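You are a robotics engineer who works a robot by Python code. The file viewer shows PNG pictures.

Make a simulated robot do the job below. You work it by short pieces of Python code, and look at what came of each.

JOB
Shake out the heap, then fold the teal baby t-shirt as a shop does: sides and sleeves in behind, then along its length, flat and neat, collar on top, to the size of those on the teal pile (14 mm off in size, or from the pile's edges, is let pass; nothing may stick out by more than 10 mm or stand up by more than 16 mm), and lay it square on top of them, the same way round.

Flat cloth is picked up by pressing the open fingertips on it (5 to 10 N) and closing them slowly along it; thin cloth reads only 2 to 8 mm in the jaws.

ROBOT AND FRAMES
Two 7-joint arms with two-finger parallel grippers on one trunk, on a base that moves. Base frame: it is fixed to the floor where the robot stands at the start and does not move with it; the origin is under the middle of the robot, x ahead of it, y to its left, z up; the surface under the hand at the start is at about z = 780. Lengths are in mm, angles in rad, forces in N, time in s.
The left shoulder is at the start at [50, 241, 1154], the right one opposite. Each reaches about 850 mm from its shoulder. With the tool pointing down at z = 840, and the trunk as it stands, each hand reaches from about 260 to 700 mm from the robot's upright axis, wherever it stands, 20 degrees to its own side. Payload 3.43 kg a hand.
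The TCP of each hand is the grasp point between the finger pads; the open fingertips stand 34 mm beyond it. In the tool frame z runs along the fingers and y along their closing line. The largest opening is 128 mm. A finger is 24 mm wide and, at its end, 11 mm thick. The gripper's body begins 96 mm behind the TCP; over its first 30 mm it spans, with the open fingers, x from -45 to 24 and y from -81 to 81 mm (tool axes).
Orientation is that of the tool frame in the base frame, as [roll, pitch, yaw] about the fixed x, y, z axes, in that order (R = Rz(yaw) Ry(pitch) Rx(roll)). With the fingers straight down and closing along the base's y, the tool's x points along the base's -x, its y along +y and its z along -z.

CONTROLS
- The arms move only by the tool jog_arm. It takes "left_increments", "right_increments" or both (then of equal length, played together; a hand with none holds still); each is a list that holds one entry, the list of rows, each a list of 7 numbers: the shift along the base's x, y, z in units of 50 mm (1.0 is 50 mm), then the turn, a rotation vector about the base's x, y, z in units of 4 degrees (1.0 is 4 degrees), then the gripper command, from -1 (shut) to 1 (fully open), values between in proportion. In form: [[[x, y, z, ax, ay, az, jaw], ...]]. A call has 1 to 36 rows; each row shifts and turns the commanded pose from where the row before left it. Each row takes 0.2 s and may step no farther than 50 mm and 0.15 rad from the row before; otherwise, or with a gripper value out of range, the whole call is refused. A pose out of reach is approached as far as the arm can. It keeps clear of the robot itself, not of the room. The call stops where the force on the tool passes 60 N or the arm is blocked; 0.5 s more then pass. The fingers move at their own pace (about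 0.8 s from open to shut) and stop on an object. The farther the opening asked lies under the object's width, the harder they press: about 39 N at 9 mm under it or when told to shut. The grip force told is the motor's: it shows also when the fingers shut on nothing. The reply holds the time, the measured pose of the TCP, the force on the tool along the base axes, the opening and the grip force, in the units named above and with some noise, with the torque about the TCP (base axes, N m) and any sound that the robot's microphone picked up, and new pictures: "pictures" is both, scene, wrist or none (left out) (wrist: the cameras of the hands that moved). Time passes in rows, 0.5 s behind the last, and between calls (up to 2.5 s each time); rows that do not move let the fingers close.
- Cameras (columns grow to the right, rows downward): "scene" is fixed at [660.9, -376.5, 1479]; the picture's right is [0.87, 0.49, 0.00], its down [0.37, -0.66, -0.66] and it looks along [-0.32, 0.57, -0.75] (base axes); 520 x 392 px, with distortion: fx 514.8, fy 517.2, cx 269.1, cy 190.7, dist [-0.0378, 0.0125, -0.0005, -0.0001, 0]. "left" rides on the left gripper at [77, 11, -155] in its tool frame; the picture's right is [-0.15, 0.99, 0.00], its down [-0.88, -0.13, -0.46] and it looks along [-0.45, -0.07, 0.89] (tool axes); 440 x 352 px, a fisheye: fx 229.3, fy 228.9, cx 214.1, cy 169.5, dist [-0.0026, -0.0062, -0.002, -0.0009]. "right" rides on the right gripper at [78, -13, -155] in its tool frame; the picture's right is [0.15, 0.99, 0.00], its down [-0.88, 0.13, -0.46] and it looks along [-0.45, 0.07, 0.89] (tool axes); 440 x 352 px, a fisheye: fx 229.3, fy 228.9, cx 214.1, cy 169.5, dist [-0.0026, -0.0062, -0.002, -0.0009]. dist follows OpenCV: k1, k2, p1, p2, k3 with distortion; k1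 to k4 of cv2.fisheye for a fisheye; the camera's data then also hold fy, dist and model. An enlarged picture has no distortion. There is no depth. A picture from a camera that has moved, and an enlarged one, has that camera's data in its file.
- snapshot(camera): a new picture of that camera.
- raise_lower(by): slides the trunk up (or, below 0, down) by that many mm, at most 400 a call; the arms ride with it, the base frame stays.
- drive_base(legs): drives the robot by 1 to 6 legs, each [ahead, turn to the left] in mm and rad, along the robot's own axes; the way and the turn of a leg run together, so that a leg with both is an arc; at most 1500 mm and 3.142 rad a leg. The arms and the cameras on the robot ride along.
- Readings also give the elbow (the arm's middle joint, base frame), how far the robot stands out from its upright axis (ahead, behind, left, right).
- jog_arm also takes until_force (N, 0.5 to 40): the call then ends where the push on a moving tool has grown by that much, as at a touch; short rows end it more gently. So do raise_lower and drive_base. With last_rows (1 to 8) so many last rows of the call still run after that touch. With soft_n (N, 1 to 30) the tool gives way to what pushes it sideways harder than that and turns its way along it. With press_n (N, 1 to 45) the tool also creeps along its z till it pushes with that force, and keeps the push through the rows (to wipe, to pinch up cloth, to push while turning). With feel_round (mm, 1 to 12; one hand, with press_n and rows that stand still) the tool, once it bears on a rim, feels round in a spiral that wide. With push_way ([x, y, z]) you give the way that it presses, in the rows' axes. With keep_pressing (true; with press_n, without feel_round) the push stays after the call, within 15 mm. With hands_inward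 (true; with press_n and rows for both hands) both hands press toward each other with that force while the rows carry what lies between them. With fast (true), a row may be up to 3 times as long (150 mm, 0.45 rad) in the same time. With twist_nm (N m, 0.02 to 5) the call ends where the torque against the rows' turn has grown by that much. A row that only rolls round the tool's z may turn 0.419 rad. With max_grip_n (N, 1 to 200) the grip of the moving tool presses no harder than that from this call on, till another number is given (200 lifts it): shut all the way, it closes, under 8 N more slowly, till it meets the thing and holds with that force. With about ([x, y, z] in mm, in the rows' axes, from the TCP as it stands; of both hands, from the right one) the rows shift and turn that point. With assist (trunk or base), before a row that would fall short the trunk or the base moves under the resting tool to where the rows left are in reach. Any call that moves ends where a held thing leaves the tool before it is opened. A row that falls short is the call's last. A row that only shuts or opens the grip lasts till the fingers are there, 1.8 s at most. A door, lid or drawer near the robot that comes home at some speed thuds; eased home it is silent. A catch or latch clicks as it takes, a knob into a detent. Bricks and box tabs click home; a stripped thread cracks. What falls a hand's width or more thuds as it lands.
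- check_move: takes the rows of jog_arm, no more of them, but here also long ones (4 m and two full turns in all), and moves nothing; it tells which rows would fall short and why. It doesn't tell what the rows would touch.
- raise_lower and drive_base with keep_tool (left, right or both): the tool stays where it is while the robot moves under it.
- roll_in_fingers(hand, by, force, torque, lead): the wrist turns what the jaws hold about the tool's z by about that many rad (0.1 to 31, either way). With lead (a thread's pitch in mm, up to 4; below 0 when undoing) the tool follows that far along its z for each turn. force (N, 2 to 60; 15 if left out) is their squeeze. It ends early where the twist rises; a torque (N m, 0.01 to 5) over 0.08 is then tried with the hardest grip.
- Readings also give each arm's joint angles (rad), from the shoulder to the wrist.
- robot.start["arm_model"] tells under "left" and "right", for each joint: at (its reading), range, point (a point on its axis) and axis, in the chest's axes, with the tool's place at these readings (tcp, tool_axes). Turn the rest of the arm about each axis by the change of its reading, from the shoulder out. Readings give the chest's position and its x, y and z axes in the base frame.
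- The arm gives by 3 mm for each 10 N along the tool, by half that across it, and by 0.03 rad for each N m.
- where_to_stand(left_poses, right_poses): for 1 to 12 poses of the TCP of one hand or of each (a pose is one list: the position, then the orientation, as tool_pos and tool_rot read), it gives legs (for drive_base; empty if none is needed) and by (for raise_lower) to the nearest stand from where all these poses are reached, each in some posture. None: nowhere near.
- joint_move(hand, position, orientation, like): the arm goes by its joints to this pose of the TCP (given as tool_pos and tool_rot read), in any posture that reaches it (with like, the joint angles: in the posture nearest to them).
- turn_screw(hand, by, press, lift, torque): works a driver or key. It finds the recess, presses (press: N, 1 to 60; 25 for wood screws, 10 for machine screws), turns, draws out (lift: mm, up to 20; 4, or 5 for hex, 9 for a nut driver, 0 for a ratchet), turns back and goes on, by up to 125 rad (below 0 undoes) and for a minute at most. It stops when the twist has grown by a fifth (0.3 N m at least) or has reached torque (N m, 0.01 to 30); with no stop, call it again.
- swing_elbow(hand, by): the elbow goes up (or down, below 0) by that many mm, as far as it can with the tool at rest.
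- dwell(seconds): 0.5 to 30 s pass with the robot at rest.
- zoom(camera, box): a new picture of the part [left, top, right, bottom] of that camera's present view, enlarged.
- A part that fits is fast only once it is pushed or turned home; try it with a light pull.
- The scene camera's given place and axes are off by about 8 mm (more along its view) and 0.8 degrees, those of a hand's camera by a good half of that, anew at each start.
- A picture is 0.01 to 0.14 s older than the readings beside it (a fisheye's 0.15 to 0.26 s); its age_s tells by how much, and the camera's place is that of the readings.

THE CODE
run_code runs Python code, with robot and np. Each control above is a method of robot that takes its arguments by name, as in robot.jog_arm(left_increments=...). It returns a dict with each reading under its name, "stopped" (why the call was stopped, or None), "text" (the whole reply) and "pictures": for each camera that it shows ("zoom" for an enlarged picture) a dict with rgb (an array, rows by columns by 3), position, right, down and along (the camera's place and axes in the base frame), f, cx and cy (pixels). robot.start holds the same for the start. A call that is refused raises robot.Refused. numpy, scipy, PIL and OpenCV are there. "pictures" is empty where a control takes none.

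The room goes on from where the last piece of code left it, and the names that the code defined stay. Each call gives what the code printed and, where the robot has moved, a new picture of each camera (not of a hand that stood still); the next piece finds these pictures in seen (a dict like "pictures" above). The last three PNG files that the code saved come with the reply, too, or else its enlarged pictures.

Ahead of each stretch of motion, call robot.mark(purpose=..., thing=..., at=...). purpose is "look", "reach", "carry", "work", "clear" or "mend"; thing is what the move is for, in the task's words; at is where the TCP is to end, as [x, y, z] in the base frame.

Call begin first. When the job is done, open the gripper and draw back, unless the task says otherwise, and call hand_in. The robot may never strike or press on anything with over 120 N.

Request:
begin()

```text
The code runs in /workdir/runs/start0.
t: 0.0
left_tool_pos: [512.0, 220.1, 1060.8]
left_tool_rot: [3.142, -0.002, 3.142]
left_wrist_force: [0.0, 0.0, 0.0]
left_moment: [0.0, 0.0, 0.0]
left_gripper_width: 128.0
left_grip_force: 0.0
left_joint angles: [1.871, 0.665, -1.571, 1.443, -1.356, 1.784, -2.339]
left_elbow: [295.0, 417.0, 1230.0]
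right_tool_pos: [344.1, -143.1, 1053.6]
right_tool_rot: [3.14, 0.0, 3.142]
right_wrist_force: [0.0, 0.0, 0.0]
right_moment: [0.0, 0.0, 0.0]
right_gripper_width: 128.0
right_grip_force: 0.1
right_joint angles: [1.545, 0.637, -1.051, 2.101, -1.319, 2.009, -1.627]
right_elbow: [310.0, -411.0, 1157.0]
trunk travel left (down, up): [-325.0, 76.0]
robot x, y, heading: [0.4, 1.3, -0.001]
stands out: [560.0, 280.0, 480.0, 480.0]
chest position: [0.0, -0.0, 1153.7]
chest axes: [[1.0, 0.0, 0.0], [0.0, 1.0, 0.0], [0.0, 0.0, 1.0]]
at 0 s; pictures: scene, right, left
```

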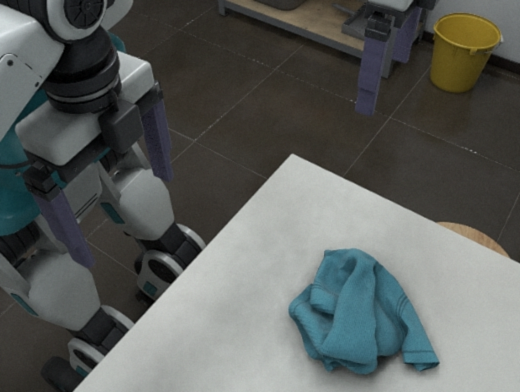

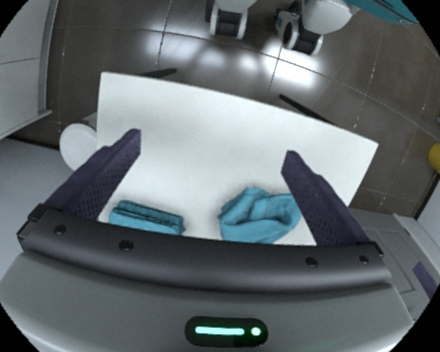

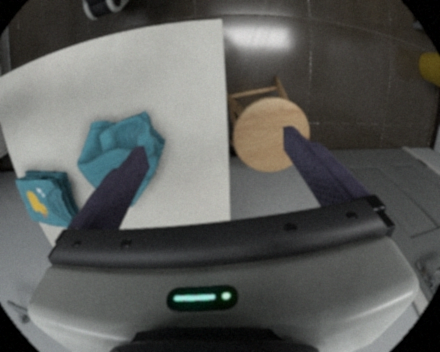

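```python
import cv2, numpy as np, os
from PIL import Image
print(robot.start.keys())
for k,v in robot.start['pictures'].items():
    print(k,{a:(b if a!='rgb' else b.shape) for a,b in v.items()})
print(os.getcwd(), os.listdir('.'))
print(robot.start['arm_model'])
```

```text
dict_keys(['stopped', 'text', 't', 'left_tool_pos', 'left_tool_rot', 'left_wrist_force', 'left_moment', 'left_gripper_width', 'left_grip_force', 'left_joint angles', 'left_elbow', 'right_tool_pos', 'right_tool_rot', 'right_wrist_force', 'right_moment', 'right_gripper_width', 'right_grip_force', 'right_joint angles', 'right_elbow', 'trunk travel left (down, up)', 'robot x, y, heading', 'stands out', 'chest position', 'chest axes', 'pictures', 'arm_model'])
scene {'position': array([ 660.9, -376.5, 1479. ]), 'right': array([0.8715, 0.4904, 0.    ]), 'down': array([ 0.3701, -0.6576, -0.6562]), 'along': array([-0.3218,  0.5718, -0.7546]), 'f': 514.8, 'cx': 269.1, 'cy': 190.7, 'fy': 517.2, 'dist': array([-0.0378,  0.0125, -0.0005, -0.0001,  0.    ]), 'model': 'radial', 'age_s': 0.09, 'rgb': (392, 520, 3)}
right {'position': array([ 266.3, -156.1, 1209.4]), 'right': array([-0.1453,  0.9894,  0.0012]), 'down': array([0.8809, 0.1288, 0.4556]), 'along': array([ 0.4505,  0.0672, -0.8902]), 'f': 229.3, 'cx': 214.1, 'cy': 169.5, 'fy': 228.9, 'dist': array([-0.0026, -0.0062, -0.002 , -0.0009]), 'model': 'fisheye', 'age_s': 0.19, 'rgb': (352, 440, 3)}
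left {'position': array([ 435.5,  230.9, 1216.3]), 'right': array([ 0.1472,  0.9891, -0.0017]), 'down': array([ 0.881 , -0.1303,  0.4546]), 'along': array([ 0.4495, -0.0685, -0.8907]), 'f': 229.3, 'cx': 214.1, 'cy': 169.5, 'fy': 228.9, 'dist': array([-0.0026, -0.0062, -0.002 , -0.0009]), 'model': 'fisheye', 'age_s': 0.213, 'rgb': (352, 440, 3)}
/workdir/runs/start0 ['now.json', '.link', '.new', '.mark', '.shown', 'printed.txt', 'pics']
{'left': {'at': [1.87099, 0.66497, -1.57062, 1.44356, -1.35577, 1.7832, -2.33926], 'range': [[-1.15192, 2.96706], [-0.40143, 2.56563], [-2.56563, 2.56563], [0.03491, 2.51327], [-2.86234, 2.86234], [-2.00713, 2.00713], [-3.00197, 3.00197]], 'point': [[50.0, 176.7, 0.0], [50.0, 241.1, 0.0], [119.9, 298.5, 21.6], [294.8, 416.7, 75.8], [373.5, 363.5, 100.1], [512.2, 220.2, 143.1], [512.2, 220.2, 88.1]], 'axis': [[0.0, -1.0, 0.0], [-0.2957, 0.0, 0.9553], [-0.7518, -0.617, -0.2327], [0.2957, -0.0001, -0.9553], [-0.68, 0.7024, -0.2106], [0.7186, 0.6954, -0.0009], [0.0009, 0.0004, 1.0]], 'slides': [False, False, False, False, False, False, False], 'tcp': [512.0, 220.1, -92.9], 'tool_axes': [[-1.0, -0.0004, 0.0009], [-0.0004, 1.0, -0.0004], [-0.0009, -0.0004, -1.0]]}, 'right': {'at': [1.54462, 0.63617, -1.05139, 2.10085, -1.31895, 2.00975, -1.6263], 'range': [[-1.15192, 2.96706], [-0.40143, 2.56563], [-2.56563, 2.56563], [0.03491, 2.51327], [-2.86234, 2.86234], [-2.00713, 2.00713], [-3.00197, 3.00197]], 'point': [[50.0, -176.8, 0.0], [50.0, -241.2, 0.0], [124.8, -296.4, -2.0], [309.8, -411.4, 3.1], [333.8, -327.9, 48.7], [343.9, -143.7, 135.8], [343.9, -143.6, 80.8]], 'axis': [[0.0, -1.0, 0.0], [-0.0261, 0.0, -0.9997], [0.8041, -0.5942, -0.021], [-0.2722, -0.3993, 0.8755], [0.0495, 0.9028, 0.4272], [-0.9985, 0.0551, -0.0007], [0.0008, 0.0024, -1.0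]], 'slides': [False, False, False, False, False, False, False], 'tcp': [344.1, -143.1, -100.2], 'tool_axes': [[-1.0, -0.0003, -0.0008], [-0.0003, 1.0, 0.0024], [0.0008, 0.0024, -1.0]]}}
at 0 s; pictures: none, as the robot has not moved
```

```python
def proj(cam,P):
    P=np.asarray(P,float); sh=P.shape[:-1]; P=P.reshape(-1,3)-np.asarray(cam['position'])
    x=P@np.asarray(cam['right']); y=P@np.asarray(cam['down']); z=P@np.asarray(cam['along'])
    fx=cam['f']; fy=cam.get('fy',fx); m=cam.get('model'); d=cam.get('dist')
    if m=='fisheye':
        r=np.hypot(x,y)+1e-9; th=np.arctan2(r,z)
        td=th*(1+d[0]*th**2+d[1]*th**4+d[2]*th**6+d[3]*th**8)
        u=fx*td*x/r+cam['cx']; v=fy*td*y/r+cam['cy']
        bad=th>1.45
    else:
        a=x/z;b=y/z
        if d is not None:
            r2=a*a+b*b; k=1+d[0]*r2+d[1]*r2**2+d[4]*r2**3
            a,b=a*k+2*d[2]*a*b+d[3]*(r2+2*a*a), b*k+d[2]*(r2+2*b*b)+2*d[3]*a*b
        u=fx*a+cam['cx']; v=fy*b+cam['cy']; bad=z<=1
    u[bad]=-1e4; v[bad]=-1e4
    return np.stack([u,v],-1).reshape(sh+(2,))
def ray(cam,uv):
    uv=np.asarray(uv,float).reshape(-1,2)
    fx=cam['f']; fy=cam.get('fy',fx); m=cam.get('model'); d=cam.get('dist')
    a=(uv[:,0]-cam['cx'])/fx; b=(uv[:,1]-cam['cy'])/fy
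    if m=='fisheye':
        td=np.hypot(a,b)+1e-9; th=td.copy()
        for i in range(20): th=td/(1+d[0]*th**2+d[1]*th**4+d[2]*th**6+d[3]*th**8)
        x=np.sin(th)*a/td;y=np.sin(th)*b/td;z=np.cos(th)
    else:
        x,y=a.copy(),b.copy()
        if d is not None:
            for i in range(20):
                r2=x*x+y*y;k=1+d[0]*r2+d[1]*r2**2+d[4]*r2**3
                x,y=(a-2*d[2]*x*y-d[3]*(r2+2*x*x))/k,(b-d[2]*(r2+2*y*y)-2*d[3]*x*y)/k
        z=np.ones_like(x)
    D=x[:,None]*np.asarray(cam['right'])+y[:,None]*np.asarray(cam['down'])+z[:,None]*np.asarray(cam['along'])
    return D/np.linalg.norm(D,axis=1,keepdims=True)
def bp(cam,uv,z=780):
    D=ray(cam,uv); p=np.asarray(cam['position']); t=(z-p[2])/D[:,2]
    return p+t[:,None]*D
def tri(cams,uvs):
    A=np.zeros((3,3));b=np.zeros(3); Ds=[]
    for c,u in zip(cams,uvs):
        d=ray(c,u)[0]; M=np.eye(3)-np.outer(d,d); A+=M;b+=M@np.asarray(c['position']);Ds.append(M)
    p=np.linalg.solve(A,b)
    return p,[np.linalg.norm(M@(p-c['position'])) for M,c in zip(Ds,cams)]
# top-down view: up = +x, left = +y
def ortho(cam,xr=(200,950),yr=(-750,350),z=780,s=1.0,grid=50,name=None,gain=None):
    H=int((xr[1]-xr[0])*s);W=int((yr[1]-yr[0])*s)
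    X=xr[1]-(np.arange(H)+.5)/s; Y=yr[1]-(np.arange(W)+.5)/s
    P=np.stack(np.broadcast_arrays(X[:,None],Y[None,:],np.full((1,1),float(z))),-1)
    uv=proj(cam,P).astype(np.float32)
    im=cv2.remap(np.ascontiguousarray(cam['rgb']).astype(np.uint8),uv[...,0],uv[...,1],cv2.INTER_CUBIC)
    if gain: im=np.clip(im.astype(float)*gain,0,255).astype(np.uint8)
    if grid:
        ov=im.copy()
        for x in range(int(np.ceil(xr[0]/grid))*grid,int(xr[1])+1,grid):
            r=int(round((xr[1]-x)*s-.5)); cv2.line(ov,(0,r),(W,r),(255,0,0),1)
        for y in range(int(np.ceil(yr[0]/grid))*grid,int(yr[1])+1,grid):
            c=int(round((yr[1]-y)*s-.5)); cv2.line(ov,(c,0),(c,H),(255,0,0),1)
        im=cv2.addWeighted(ov,.25,im,.75,0)
        for x in range(int(np.ceil(xr[0]/grid))*grid,int(xr[1])+1,grid):
            r=int((xr[1]-x)*s); cv2.putText(im,str(x),(2,r-2),0,.4,(255,60,0),1,cv2.LINE_AA)
        for y in range(int(np.ceil(yr[0]/grid))*grid,int(yr[1])+1,grid):
            c=int((yr[1]-y)*s); cv2.putText(im,str(y),(c+2,12),0,.4,(255,60,0),1,cv2.LINE_AA)
    if name: Image.fromarray(im).save(name)
    return im
def up(cam,name,k=3,box=None):
    im=np.asarray(cam['rgb']).astype(np.uint8)
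    if box: im=im[box[1]:box[3],box[0]:box[2]]
    Image.fromarray(cv2.resize(im,None,fx=k,fy=k,interpolation=cv2.INTER_CUBIC)).save(name)
S0=robot.start['pictures']
for k in S0: ortho(S0[k],name=f'o_{k}.png')
```

```text
at 0 s; pictures: o_scene.png, o_right.png, o_left.png
```

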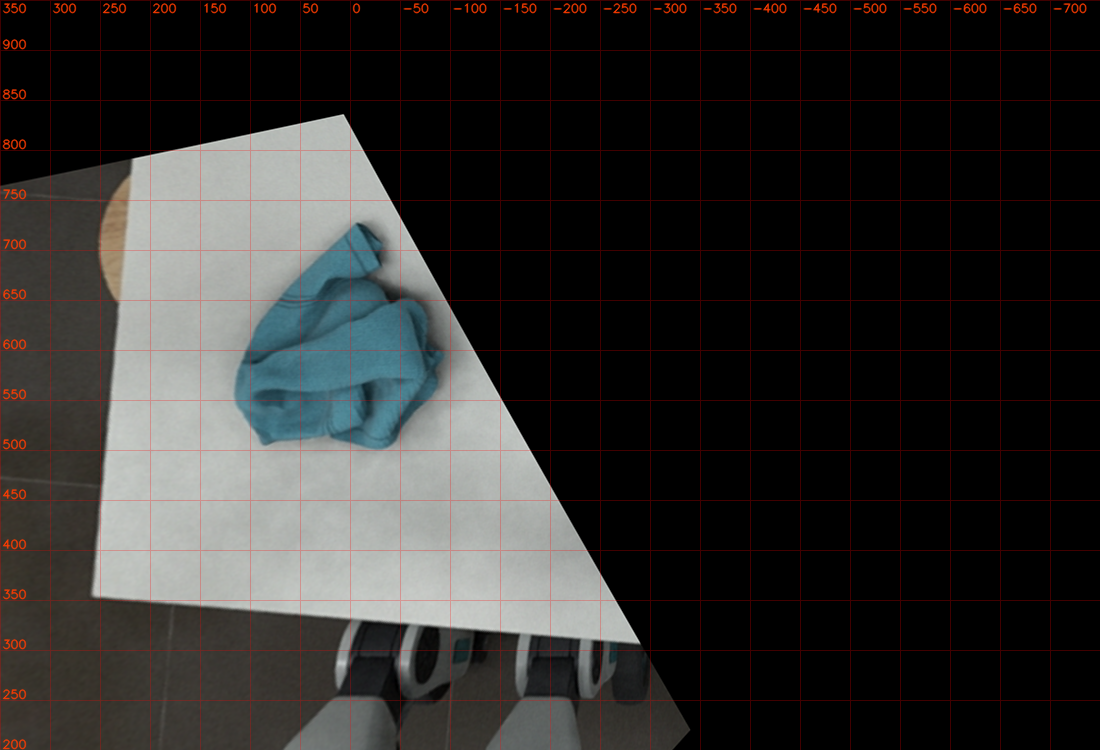

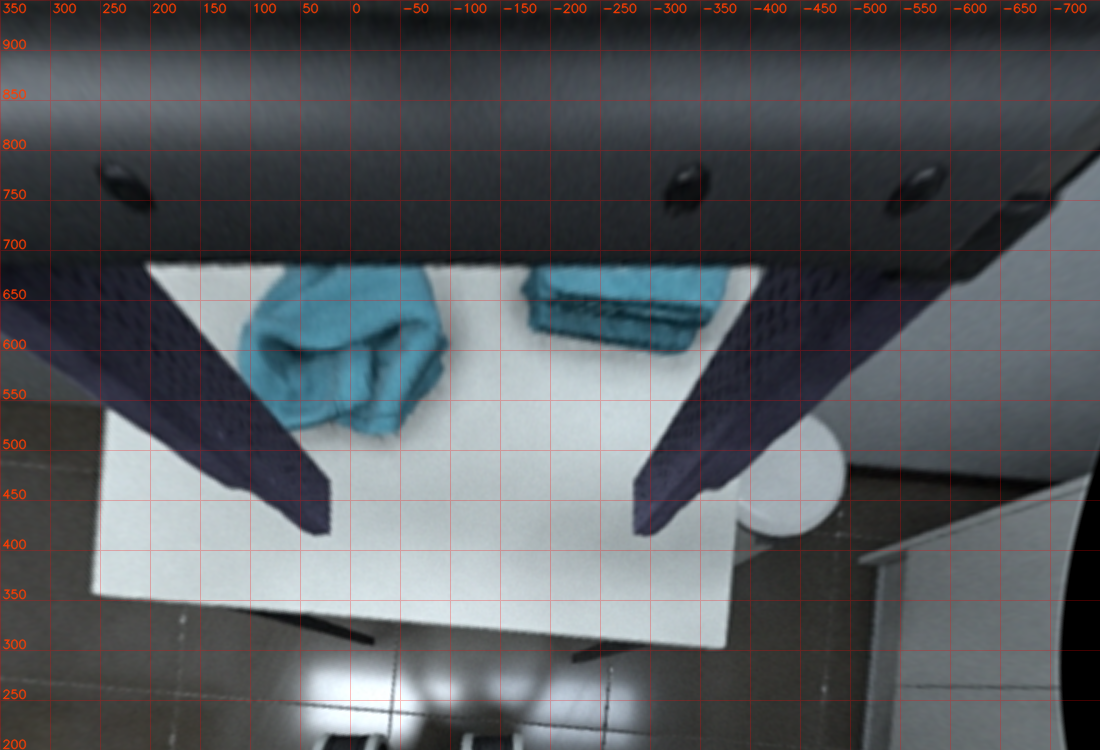

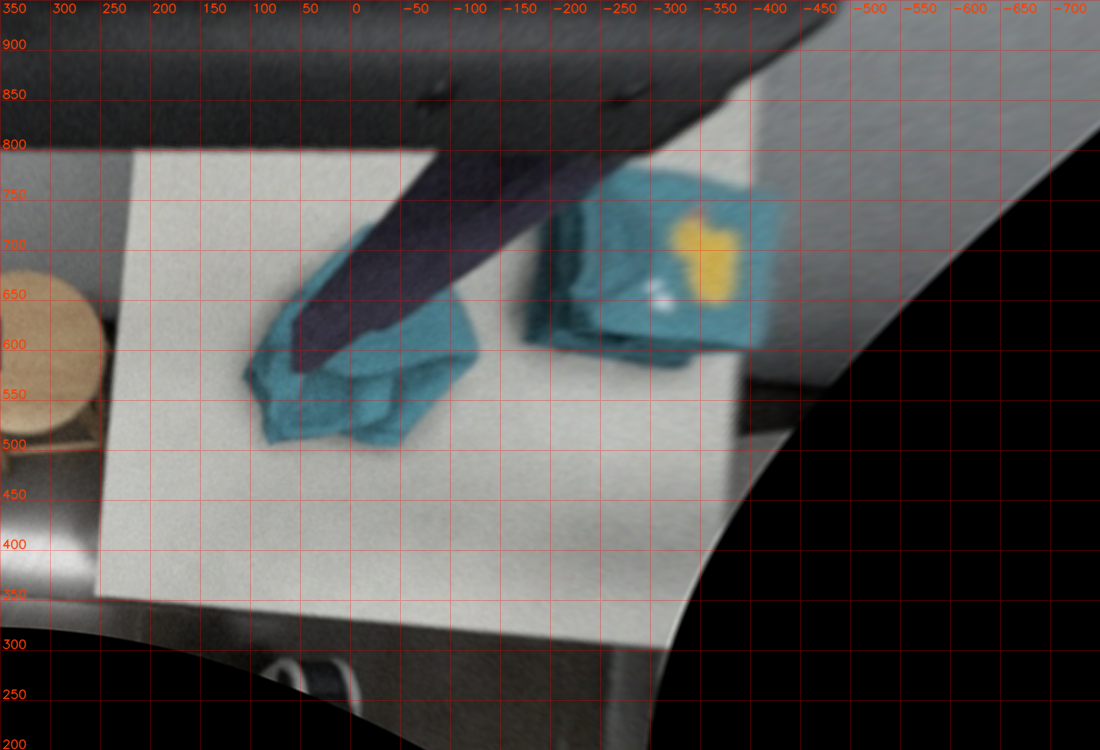

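```python
z1=robot.zoom(camera='scene',box=[275,235,455,385])['pictures']['zoom']
z2=robot.zoom(camera='left',box=[0,95,180,245])['pictures']['zoom']
z3=robot.zoom(camera='right',box=[100,150,320,270])['pictures']['zoom']
for z in (z1,z2,z3): print({a:(b if a!='rgb' else b.shape) for a,b in z.items()})
```

```text
{'position': array([ 660.9, -376.5, 1479. ]), 'right': array([0.8715, 0.4904, 0.    ]), 'down': array([ 0.3701, -0.6576, -0.6562]), 'along': array([-0.3218,  0.5718, -0.7546]), 'f': 1332.6, 'cx': 9.2, 'cy': -114.2, 'age_s': 0.09, 'rgb': (392, 520, 3)}
{'position': array([ 435.5,  230.9, 1216.3]), 'right': array([ 0.1472,  0.9891, -0.0017]), 'down': array([ 0.881 , -0.1303,  0.4546]), 'along': array([ 0.4495, -0.0685, -0.8907]), 'f': 332.1, 'cx': 489.6, 'cy': 218.4, 'age_s': 0.213, 'rgb': (440, 440, 3)}
{'position': array([ 266.3, -156.1, 1209.4]), 'right': array([-0.1453,  0.9894,  0.0012]), 'down': array([0.8809, 0.1288, 0.4556]), 'along': array([ 0.4505,  0.0672, -0.8902]), 'f': 390.8, 'cx': 229.6, 'cy': 136.6, 'age_s': 0.19, 'rgb': (440, 440, 3)}
at 0 s; pictures: 002_zoom.png, 003_zoom.png, 004_zoom.png
```

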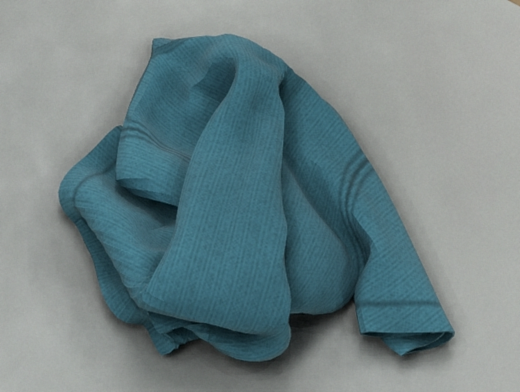

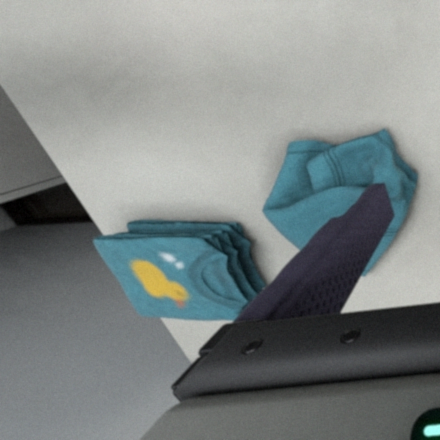

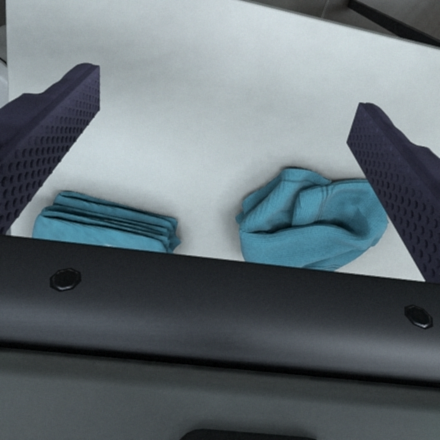

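```python
def Z(cam,box,name=None,k=2,gain=1.0):
    z=robot.zoom(camera=cam,box=[int(b) for b in box])['pictures']['zoom']
    if name:
        im=np.clip(z['rgb'].astype(float)*gain,0,255).astype(np.uint8)
        Image.fromarray(cv2.resize(im,None,fx=k,fy=k,interpolation=cv2.INTER_CUBIC)).save(name)
    return z
za=Z('scene',[282,240,392,322],'a.png',gain=1.5)
zb=Z('scene',[282,300,392,382],'b.png',gain=1.5)
zc=Z('scene',[345,280,455,382],'c.png',gain=1.5)
```

```text
at 0 s; pictures: a.png, b.png, c.png
```

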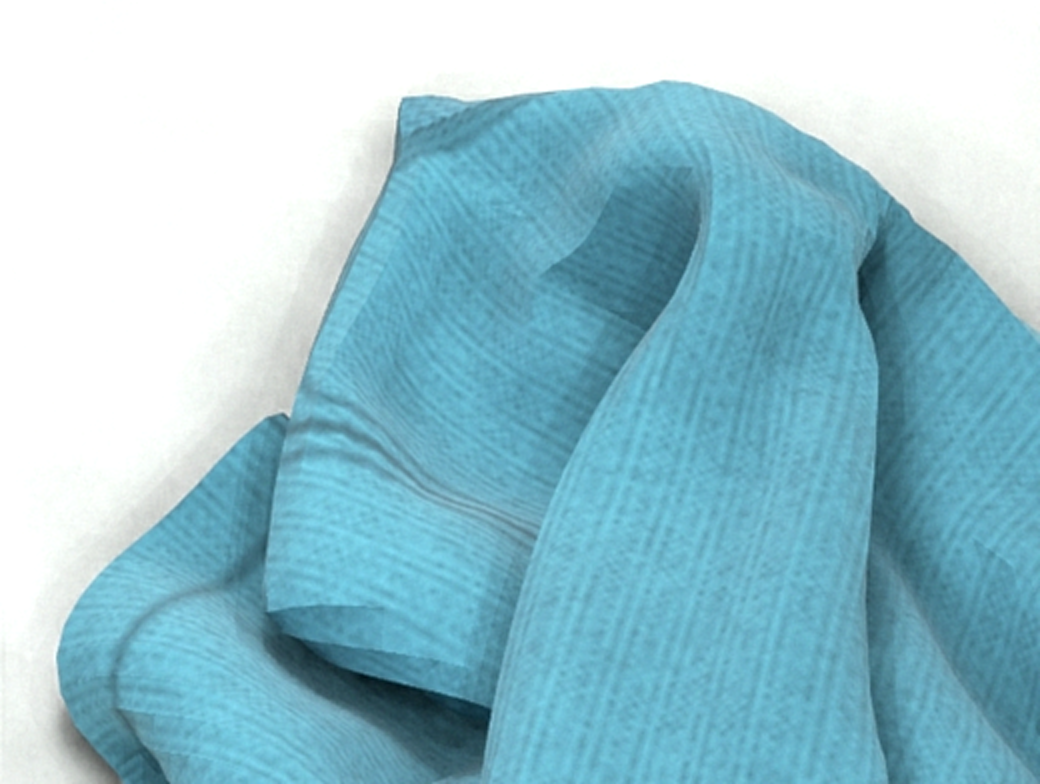

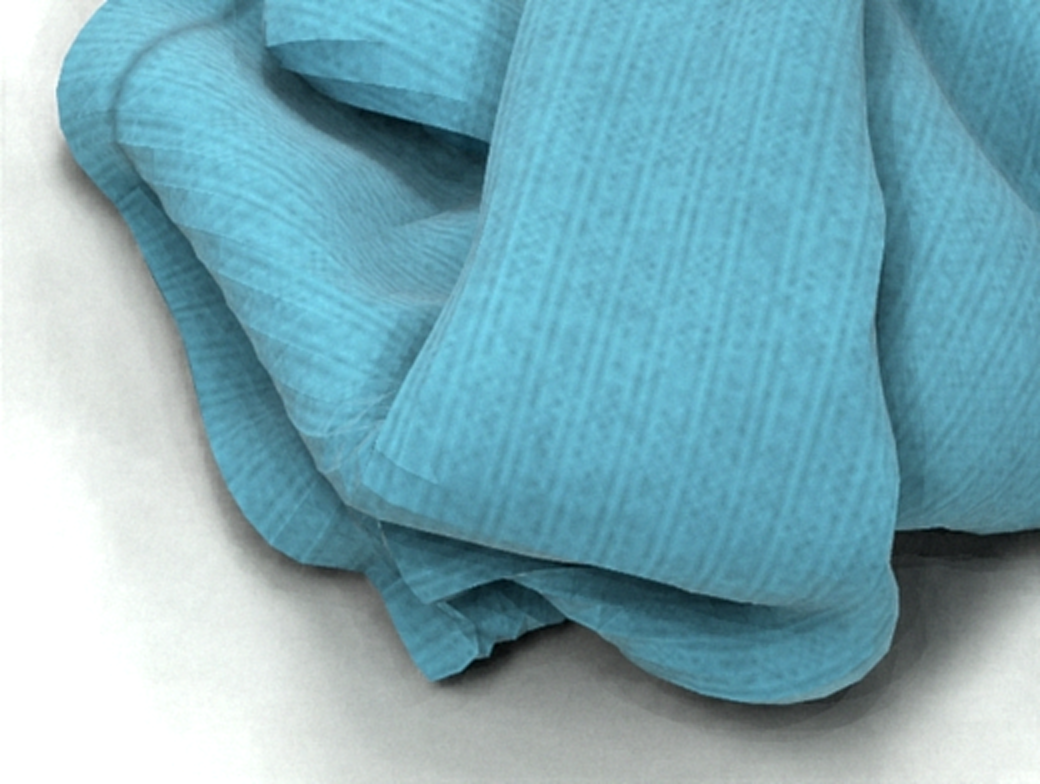

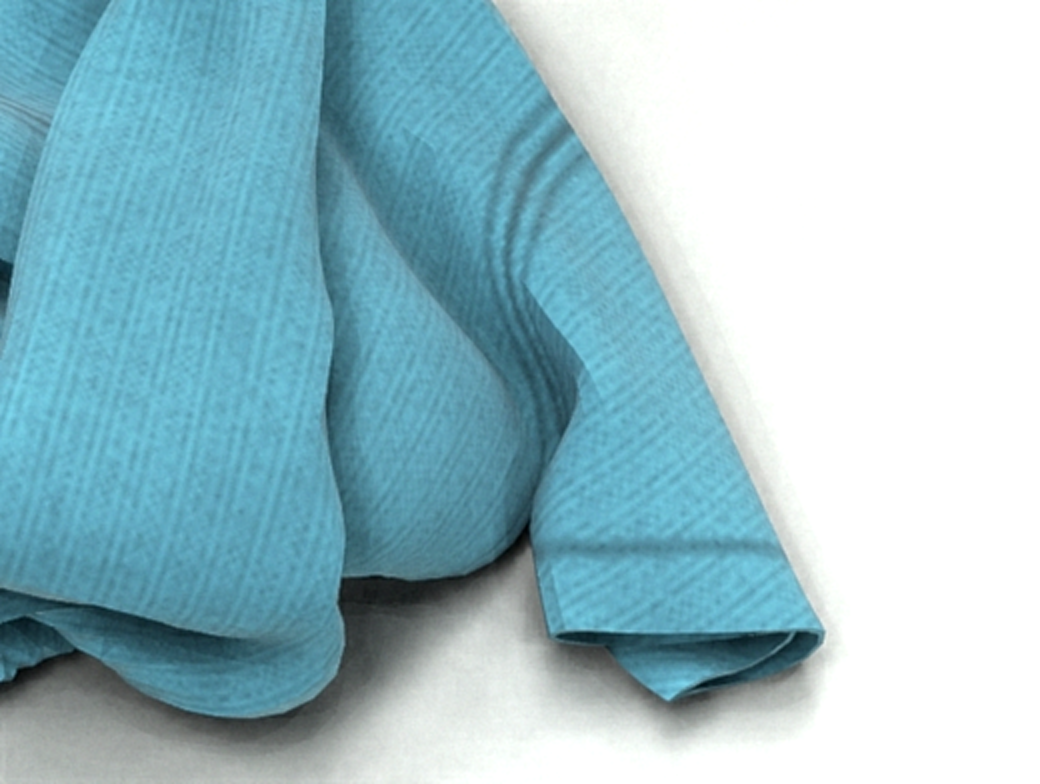

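```python
zd=Z('left',[10,160,85,235],'a.png',gain=1.4)
ze=Z('left',[72,105,172,205],'b.png',gain=1.4)
zf=Z('right',[212,170,308,255],'c.png',gain=1.2)
```

```text
at 0 s; pictures: a.png, b.png, c.png
```

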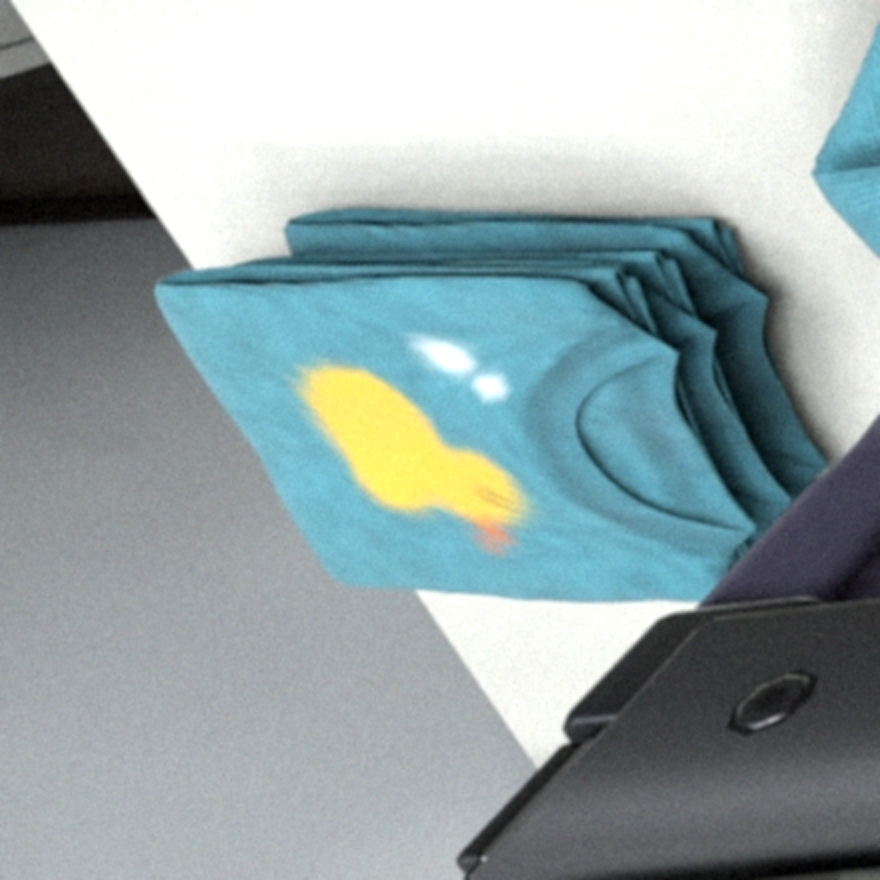

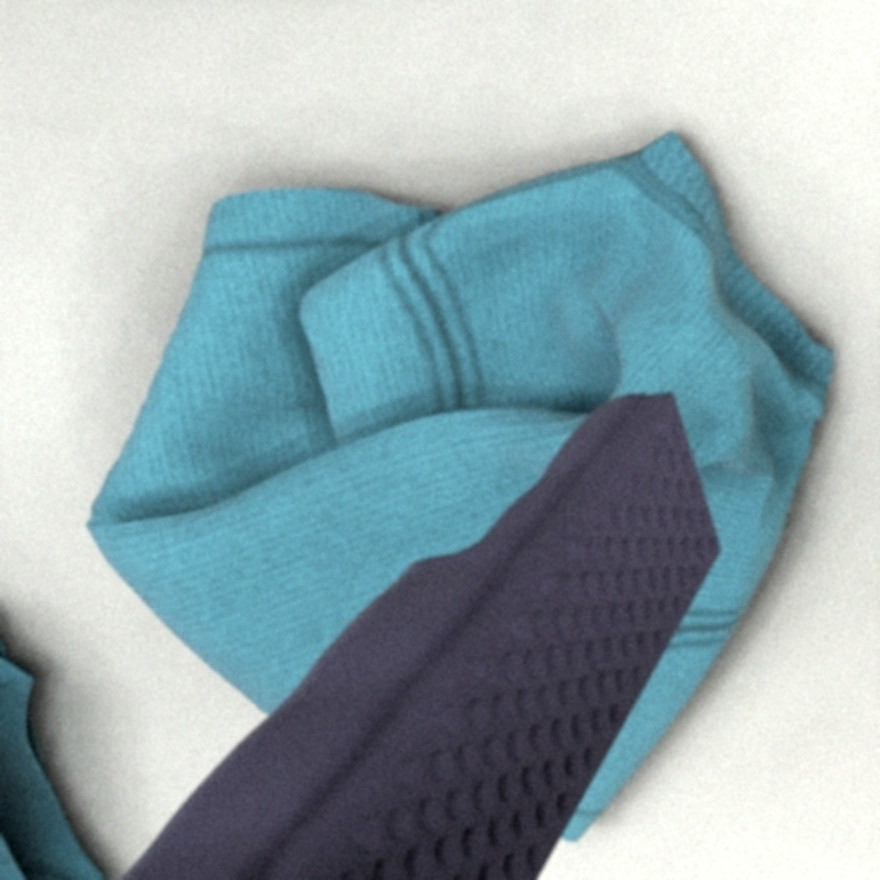

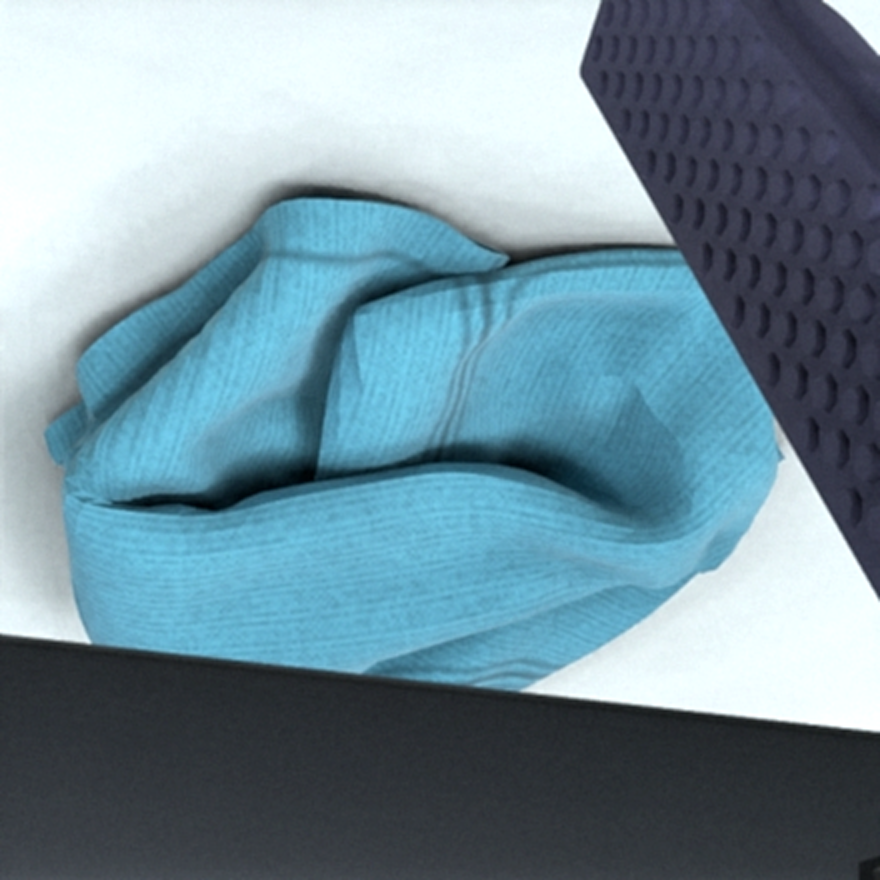

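```python
zg=Z('right',[105,175,190,260],'a.png',gain=1.2)
zh=Z('scene',[282,240,452,385],'b.png',gain=1.3)
```

```text
at 0 s; pictures: a.png, b.png
```

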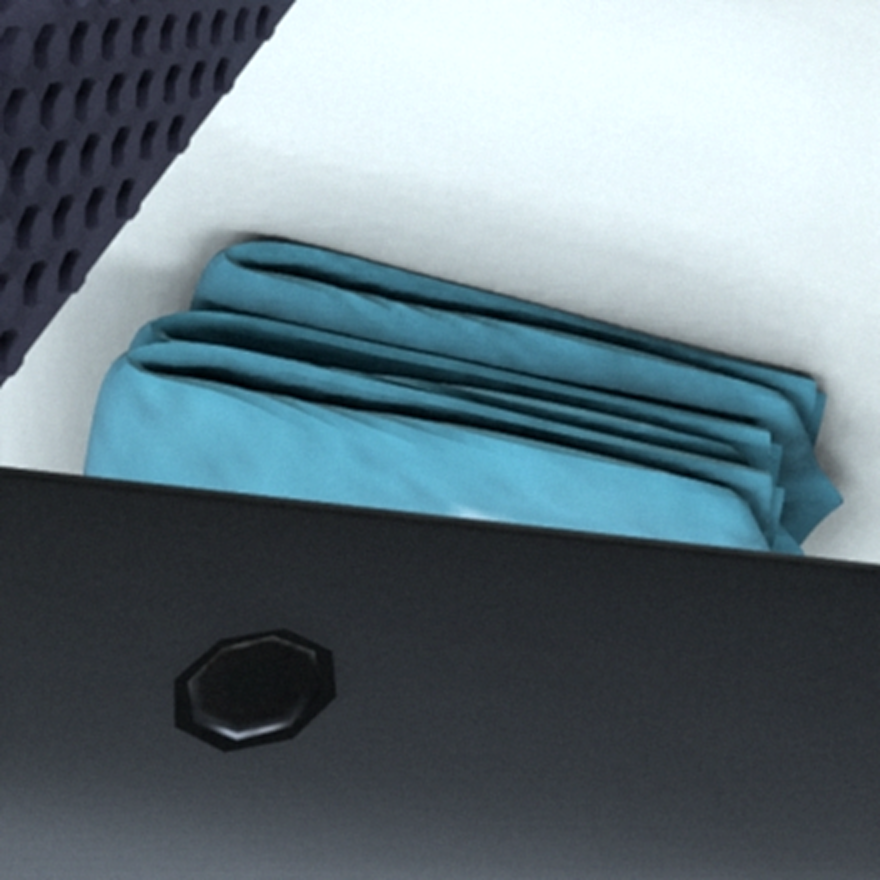

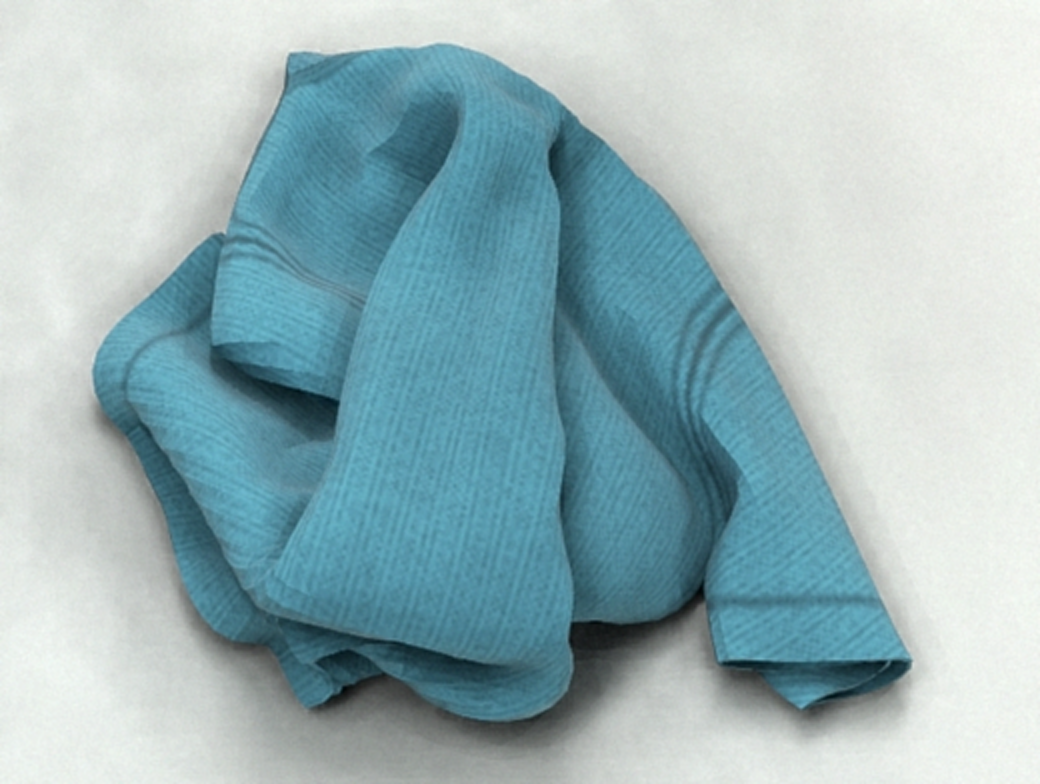

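```python
np.set_printoptions(precision=1,suppress=True,linewidth=150)
h=lambda *p: (np.array(p,float)+.5)/2-.5
print('table corner',tri([S0['scene'],S0['left'],S0['right']],[(292,153.5),(222,19),(378,143)]))
print('pile top near-fold',tri([zd,zg],[h(158,288),h(120,360)]))
print('pile top near-shoulder',tri([zd,zg],[h(580,281),h(735,490)]))
print('pile bottom near-fold',tri([zd,zg],[h(287,226),h(218,255)]))
print('pile bottom near-shoulder',tri([zd,zg],[h(690,229),h(785,392)]))
print('pile bottom hem',tri([zd,zg],[h(715,220),h(813,378)]))
print('pile bottom collar',tri([zd,zg],[h(767,297),h(843,497)]))
print('collar A',tri([zh,ze],[h(289,53),h(675,132)]))
print('seam A',tri([zh,ze,zf],[h(232,225),h(405,240),h(482,280)]))
print('sleeve fold A',tri([zh,ze,zf],[h(213,345),h(303,295),h(355,305)]))
print('seam B',tri([zh,ze],[h(733,305),h(735,625)]))
print('cuff B',tri([zh,ze],[h(911,660),h(578,840)]))
print('heap top',tri([zh,ze,zf],[h(278,590),h(90,523),h(68,492)]))
print('collar B', bp(ze,h(833,348),785))
for z in (825,830,835,840):
  print(z,bp(zd,[h(158,288),h(340,585),h(580,281),h(678,352),h(752,527),h(700,602)],z).tolist())
```

```text
table corner (array([355.4, 256.4, 780.4]), [np.float64(0.2661335302151684), np.float64(0.3649210250966346), np.float64(0.12177561347451608)])
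pile top near-fold (array([ 587.9, -336.2,  833. ]), [np.float64(5.344594789888106), np.float64(5.344594789888112)])
pile top near-shoulder (array([ 607.9, -190.8,  831.3]), [np.float64(5.650544992634916), np.float64(5.6505449926347895)])
pile bottom near-fold (array([ 586.2, -329.3,  791.9]), [np.float64(5.277059668807334), np.float64(5.2770596688073255)])
pile bottom near-shoulder (array([ 611.8, -184. ,  788.1]), [np.float64(5.864980118551197), np.float64(5.864980118551188)])
pile bottom hem (array([ 611.4, -177.5,  782.4]), [np.float64(5.36676861796762), np.float64(5.366768617967436)])
pile bottom collar (array([ 642.3, -165.5,  792.1]), [np.float64(5.725444274234136), np.float64(5.725444274234122)])
collar A (array([505.5,  83.9, 783.8]), [np.float64(0.23341569456466385), np.float64(0.23341569456466496)])
seam A (array([521.4,   8.2, 801.3]), [np.float64(2.760760282776947), np.float64(2.7335446634946896), np.float64(4.537641131477873)])
sleeve fold A (array([532.8, -25.1, 800.6]), [np.float64(0.4402806920842559), np.float64(3.313752130804203), np.float64(3.5220176197591893)])
seam B (array([651.7,  62. , 791.8]), [np.float64(0.8659761763086592), np.float64(0.8659761763085337)])
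cuff B (array([725.4, -12.6, 789.4]), [np.float64(1.5622383102028876), np.float64(1.5622383102030324)])
heap top (array([581.1, -92.9, 827.8]), [np.float64(1.5508817109927338), np.float64(5.191293732977885), np.float64(5.177490714336368)])
collar B [[570.5 111.3 785. ]]
825 [[586.1053543783937, -340.6212476014415, 825.0], [722.5561275340217, -362.8481936844448, 825.0], [605.2234334456682, -191.74811042487508, 825.0], [638.0875799676693, -172.58794900185168, 825.0], [718.5343886218891, -184.88270925646103, 825.0], [752.1191339718011, -224.27661782103607, 825.0]]
830 [[584.1809312455239, -333.31839496150485, 830.0], [718.8881473713072, -355.2613269110683, 830.0], [603.0547210326134, -186.34754678540574, 830.0], [635.4989321275509, -167.43221236753212, 830.0], [714.9177979162682, -179.5698711622052, 830.0], [748.0734000851182, -218.4604075243195, 830.0]]
835 [[582.256508112654, -326.0155423215682, 835.0], [715.220167208593, -347.6744601376919, 835.0], [600.8860086195587, -180.94698314593634, 835.0], [632.9102842874324, -162.27647573321244, 835.0], [711.3012072106474, -174.25703306794938, 835.0], [744.0276661984353, -212.64419722760297, 835.0]]
840 [[580.3320849797842, -318.71268968163156, 840.0], [711.5521870458788, -340.08759336431535, 840.0], [598.7172962065039, -175.54641950646695, 840.0], [630.321636447314, -157.12073909889287, 840.0], [707.6846165050265, -168.94419497369356, 840.0], [739.9819323117525, -206.82798693088645, 840.0]]
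at 0 s; pictures: none, as the robot has not moved
```

```python
zi=Z('right',[120,0,420,140],'a.png',gain=1.6)
zj=Z('scene',[0,60,260,392],'b.png',gain=1.8)
zk=Z('left',[30,0,230,90],'c.png',gain=2)
```

```text
at 0 s; pictures: a.png, b.png, c.png
```

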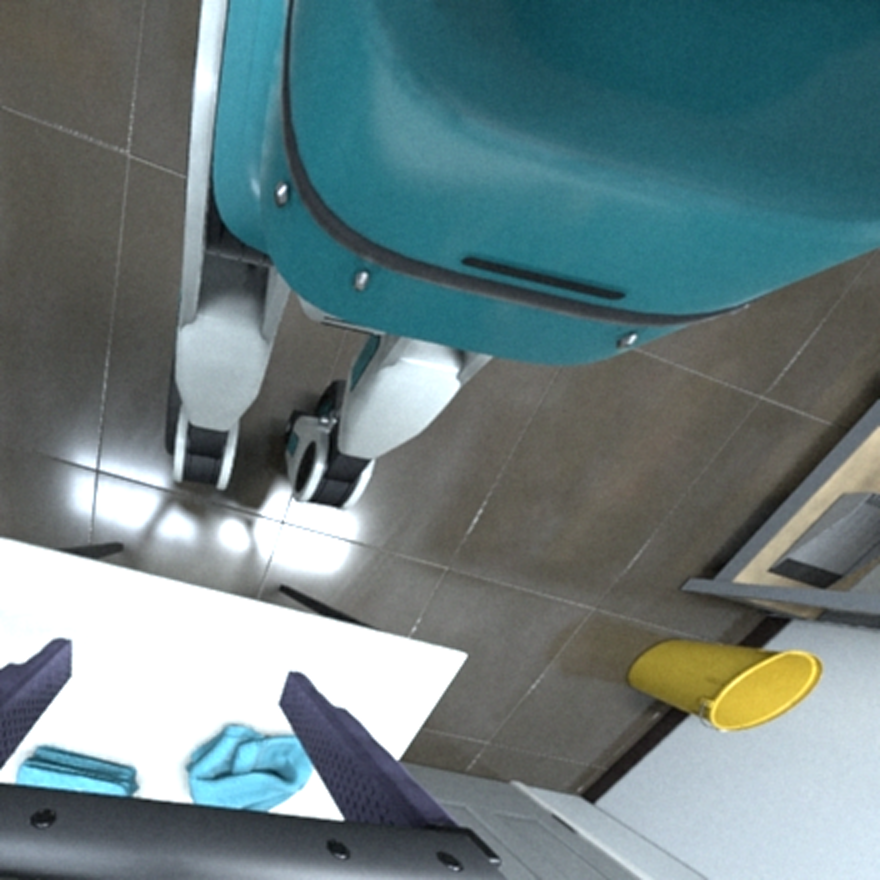

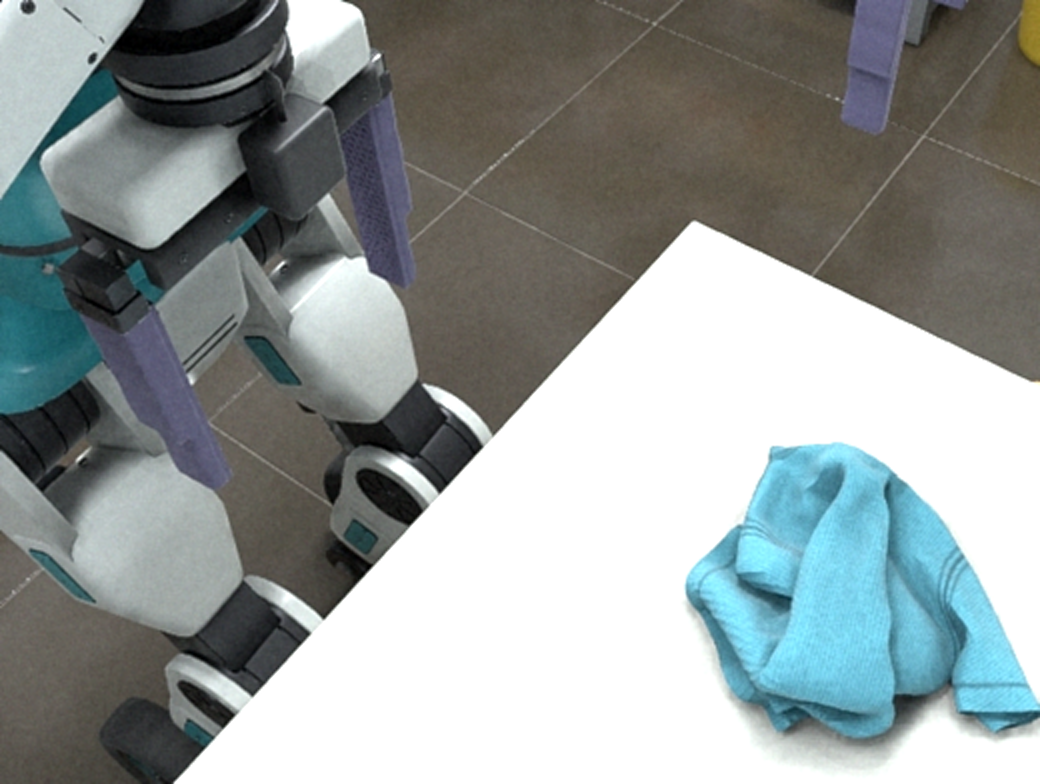

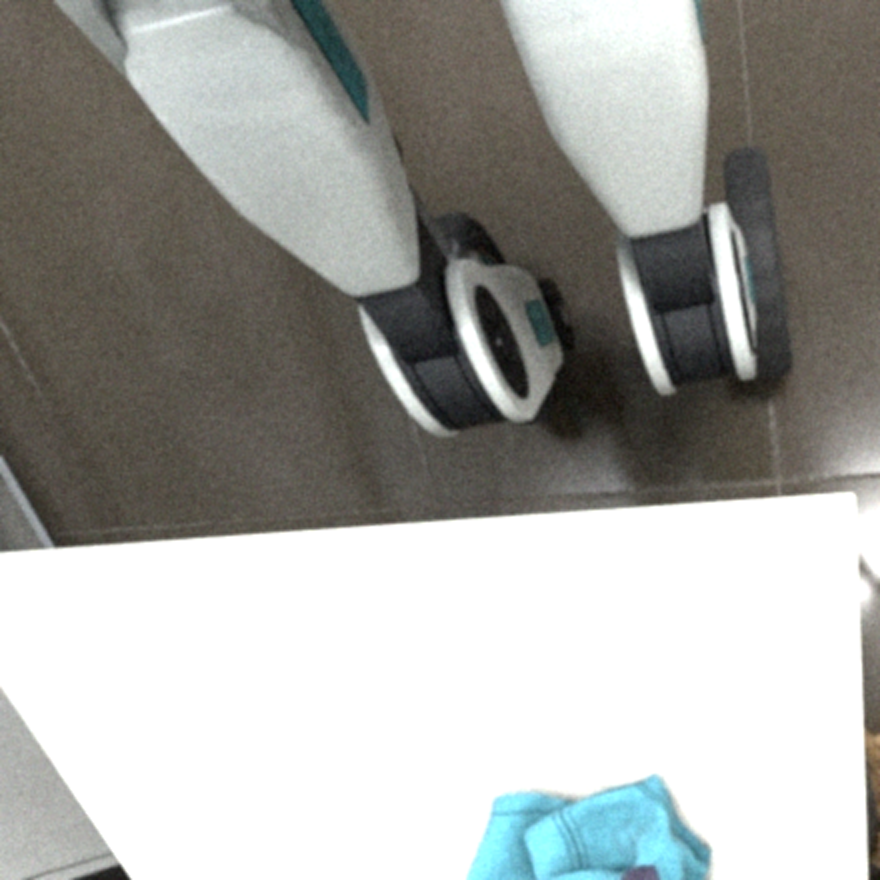

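```python
print('left knee',tri([zi,zk],[h(340,503),h(700,383)]))
print('right knee',tri([zi,zk],[h(205,484),h(470,424)]))
print('trunk screw',tri([zi,zj],[h(361,280),h(48,269)]))
print('table feet',bp(zi,[h(122,547),h(280,590),h(370,625),h(60,552)],0))
from scipy.spatial.transform import Rotation as Rot
from scipy.optimize import least_squares
AM=robot.start['arm_model']
def fk(hand,q,full=False):
    m=AM[hand]; R=np.eye(3); t=np.zeros(3); pts=[]
    for i in range(7):
        a=np.array(m['axis'][i]); a=a/np.linalg.norm(a); p=np.array(m['point'][i])
        pts.append(R@p+t)
        Ri=Rot.from_rotvec(a*(q[i]-m['at'][i])).as_matrix()
        t=R@(p-Ri@p)+t; R=R@Ri
    P=R@np.array(m['tcp'])+t; Rt=R@np.array(m['tool_axes']).T
    return (P,Rt,np.array(pts)) if full else (P,Rt)
for hd in('left','right'): print(fk(hd,robot.start[hd+'_joint angles'],True))
r=robot.check_move(right_increments=[[[4,3,-4,0,0,-19,0]]])
print(r['text']); print(r.keys())
```

```text
left knee (array([180.9, 136.5, 477.9]), [np.float64(10.139460590026154), np.float64(10.139460590026173)])
right knee (array([ 175.8, -120.6,  446.9]), [np.float64(0.5969762795805025), np.float64(0.5969762795804279)])
trunk screw (array([ 136.2, -107.5,  969.9]), [np.float64(24.786416983227756), np.float64(24.786416983227685)])
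table feet [[ 337.3 -343.6    0. ]
 [ 394.5  221.     0. ]
 [ 467.1  588.8    0. ]
 [ 383.1 -550.     0. ]]
(array([512. , 220.4, -93. ]), array([[-1., -0., -0.],
       [-0.,  1.,  0.],
       [ 0.,  0., -1.]]), array([[ 50. , 176.7,   0. ],
       [ 50. , 241.1,   0. ],
       [119.9, 298.5,  21.6],
       [294.8, 416.7,  75.8],
       [373.5, 363.6, 100.1],
       [512.3, 220.3, 143. ],
       [512.3, 220.4,  88. ]]))
(array([ 344.2, -143.1, -100. ]), array([[-1., -0.,  0.],
       [-0.,  1.,  0.],
       [-0.,  0., -1.]]), array([[  50. , -176.8,    0. ],
       [  50. , -241.2,    0. ],
       [ 124.8, -296.5,   -2. ],
       [ 309.7, -411.6,    3.2],
       [ 333.7, -328.1,   48.8],
       [ 343.9, -144. ,  136. ],
       [ 343.9, -143.8,   81. ]]))
every row is in reach
dict_keys(['stopped', 'text', 'every row is in reach', 'pictures'])
at 0 s; pictures: scene
```

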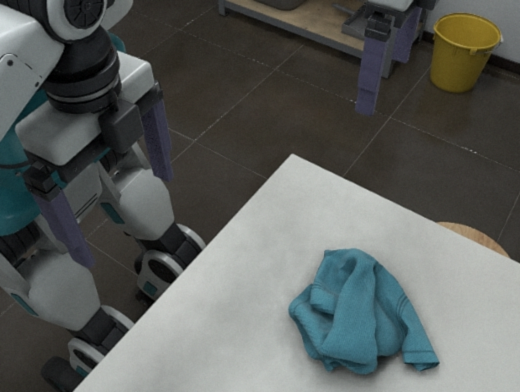

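```python
ortho(zh,(470,750),(-120,160),z=793,s=3,grid=20,name='a.png',gain=1.4)
ortho(ze,(470,750),(-120,160),z=793,s=3,grid=20,name='b.png',gain=1.4)
ortho(zf,(470,750),(-120,160),z=793,s=3,grid=20,name='c.png',gain=1.2)
```

```text
at 0 s; pictures: a.png, b.png, c.png
```

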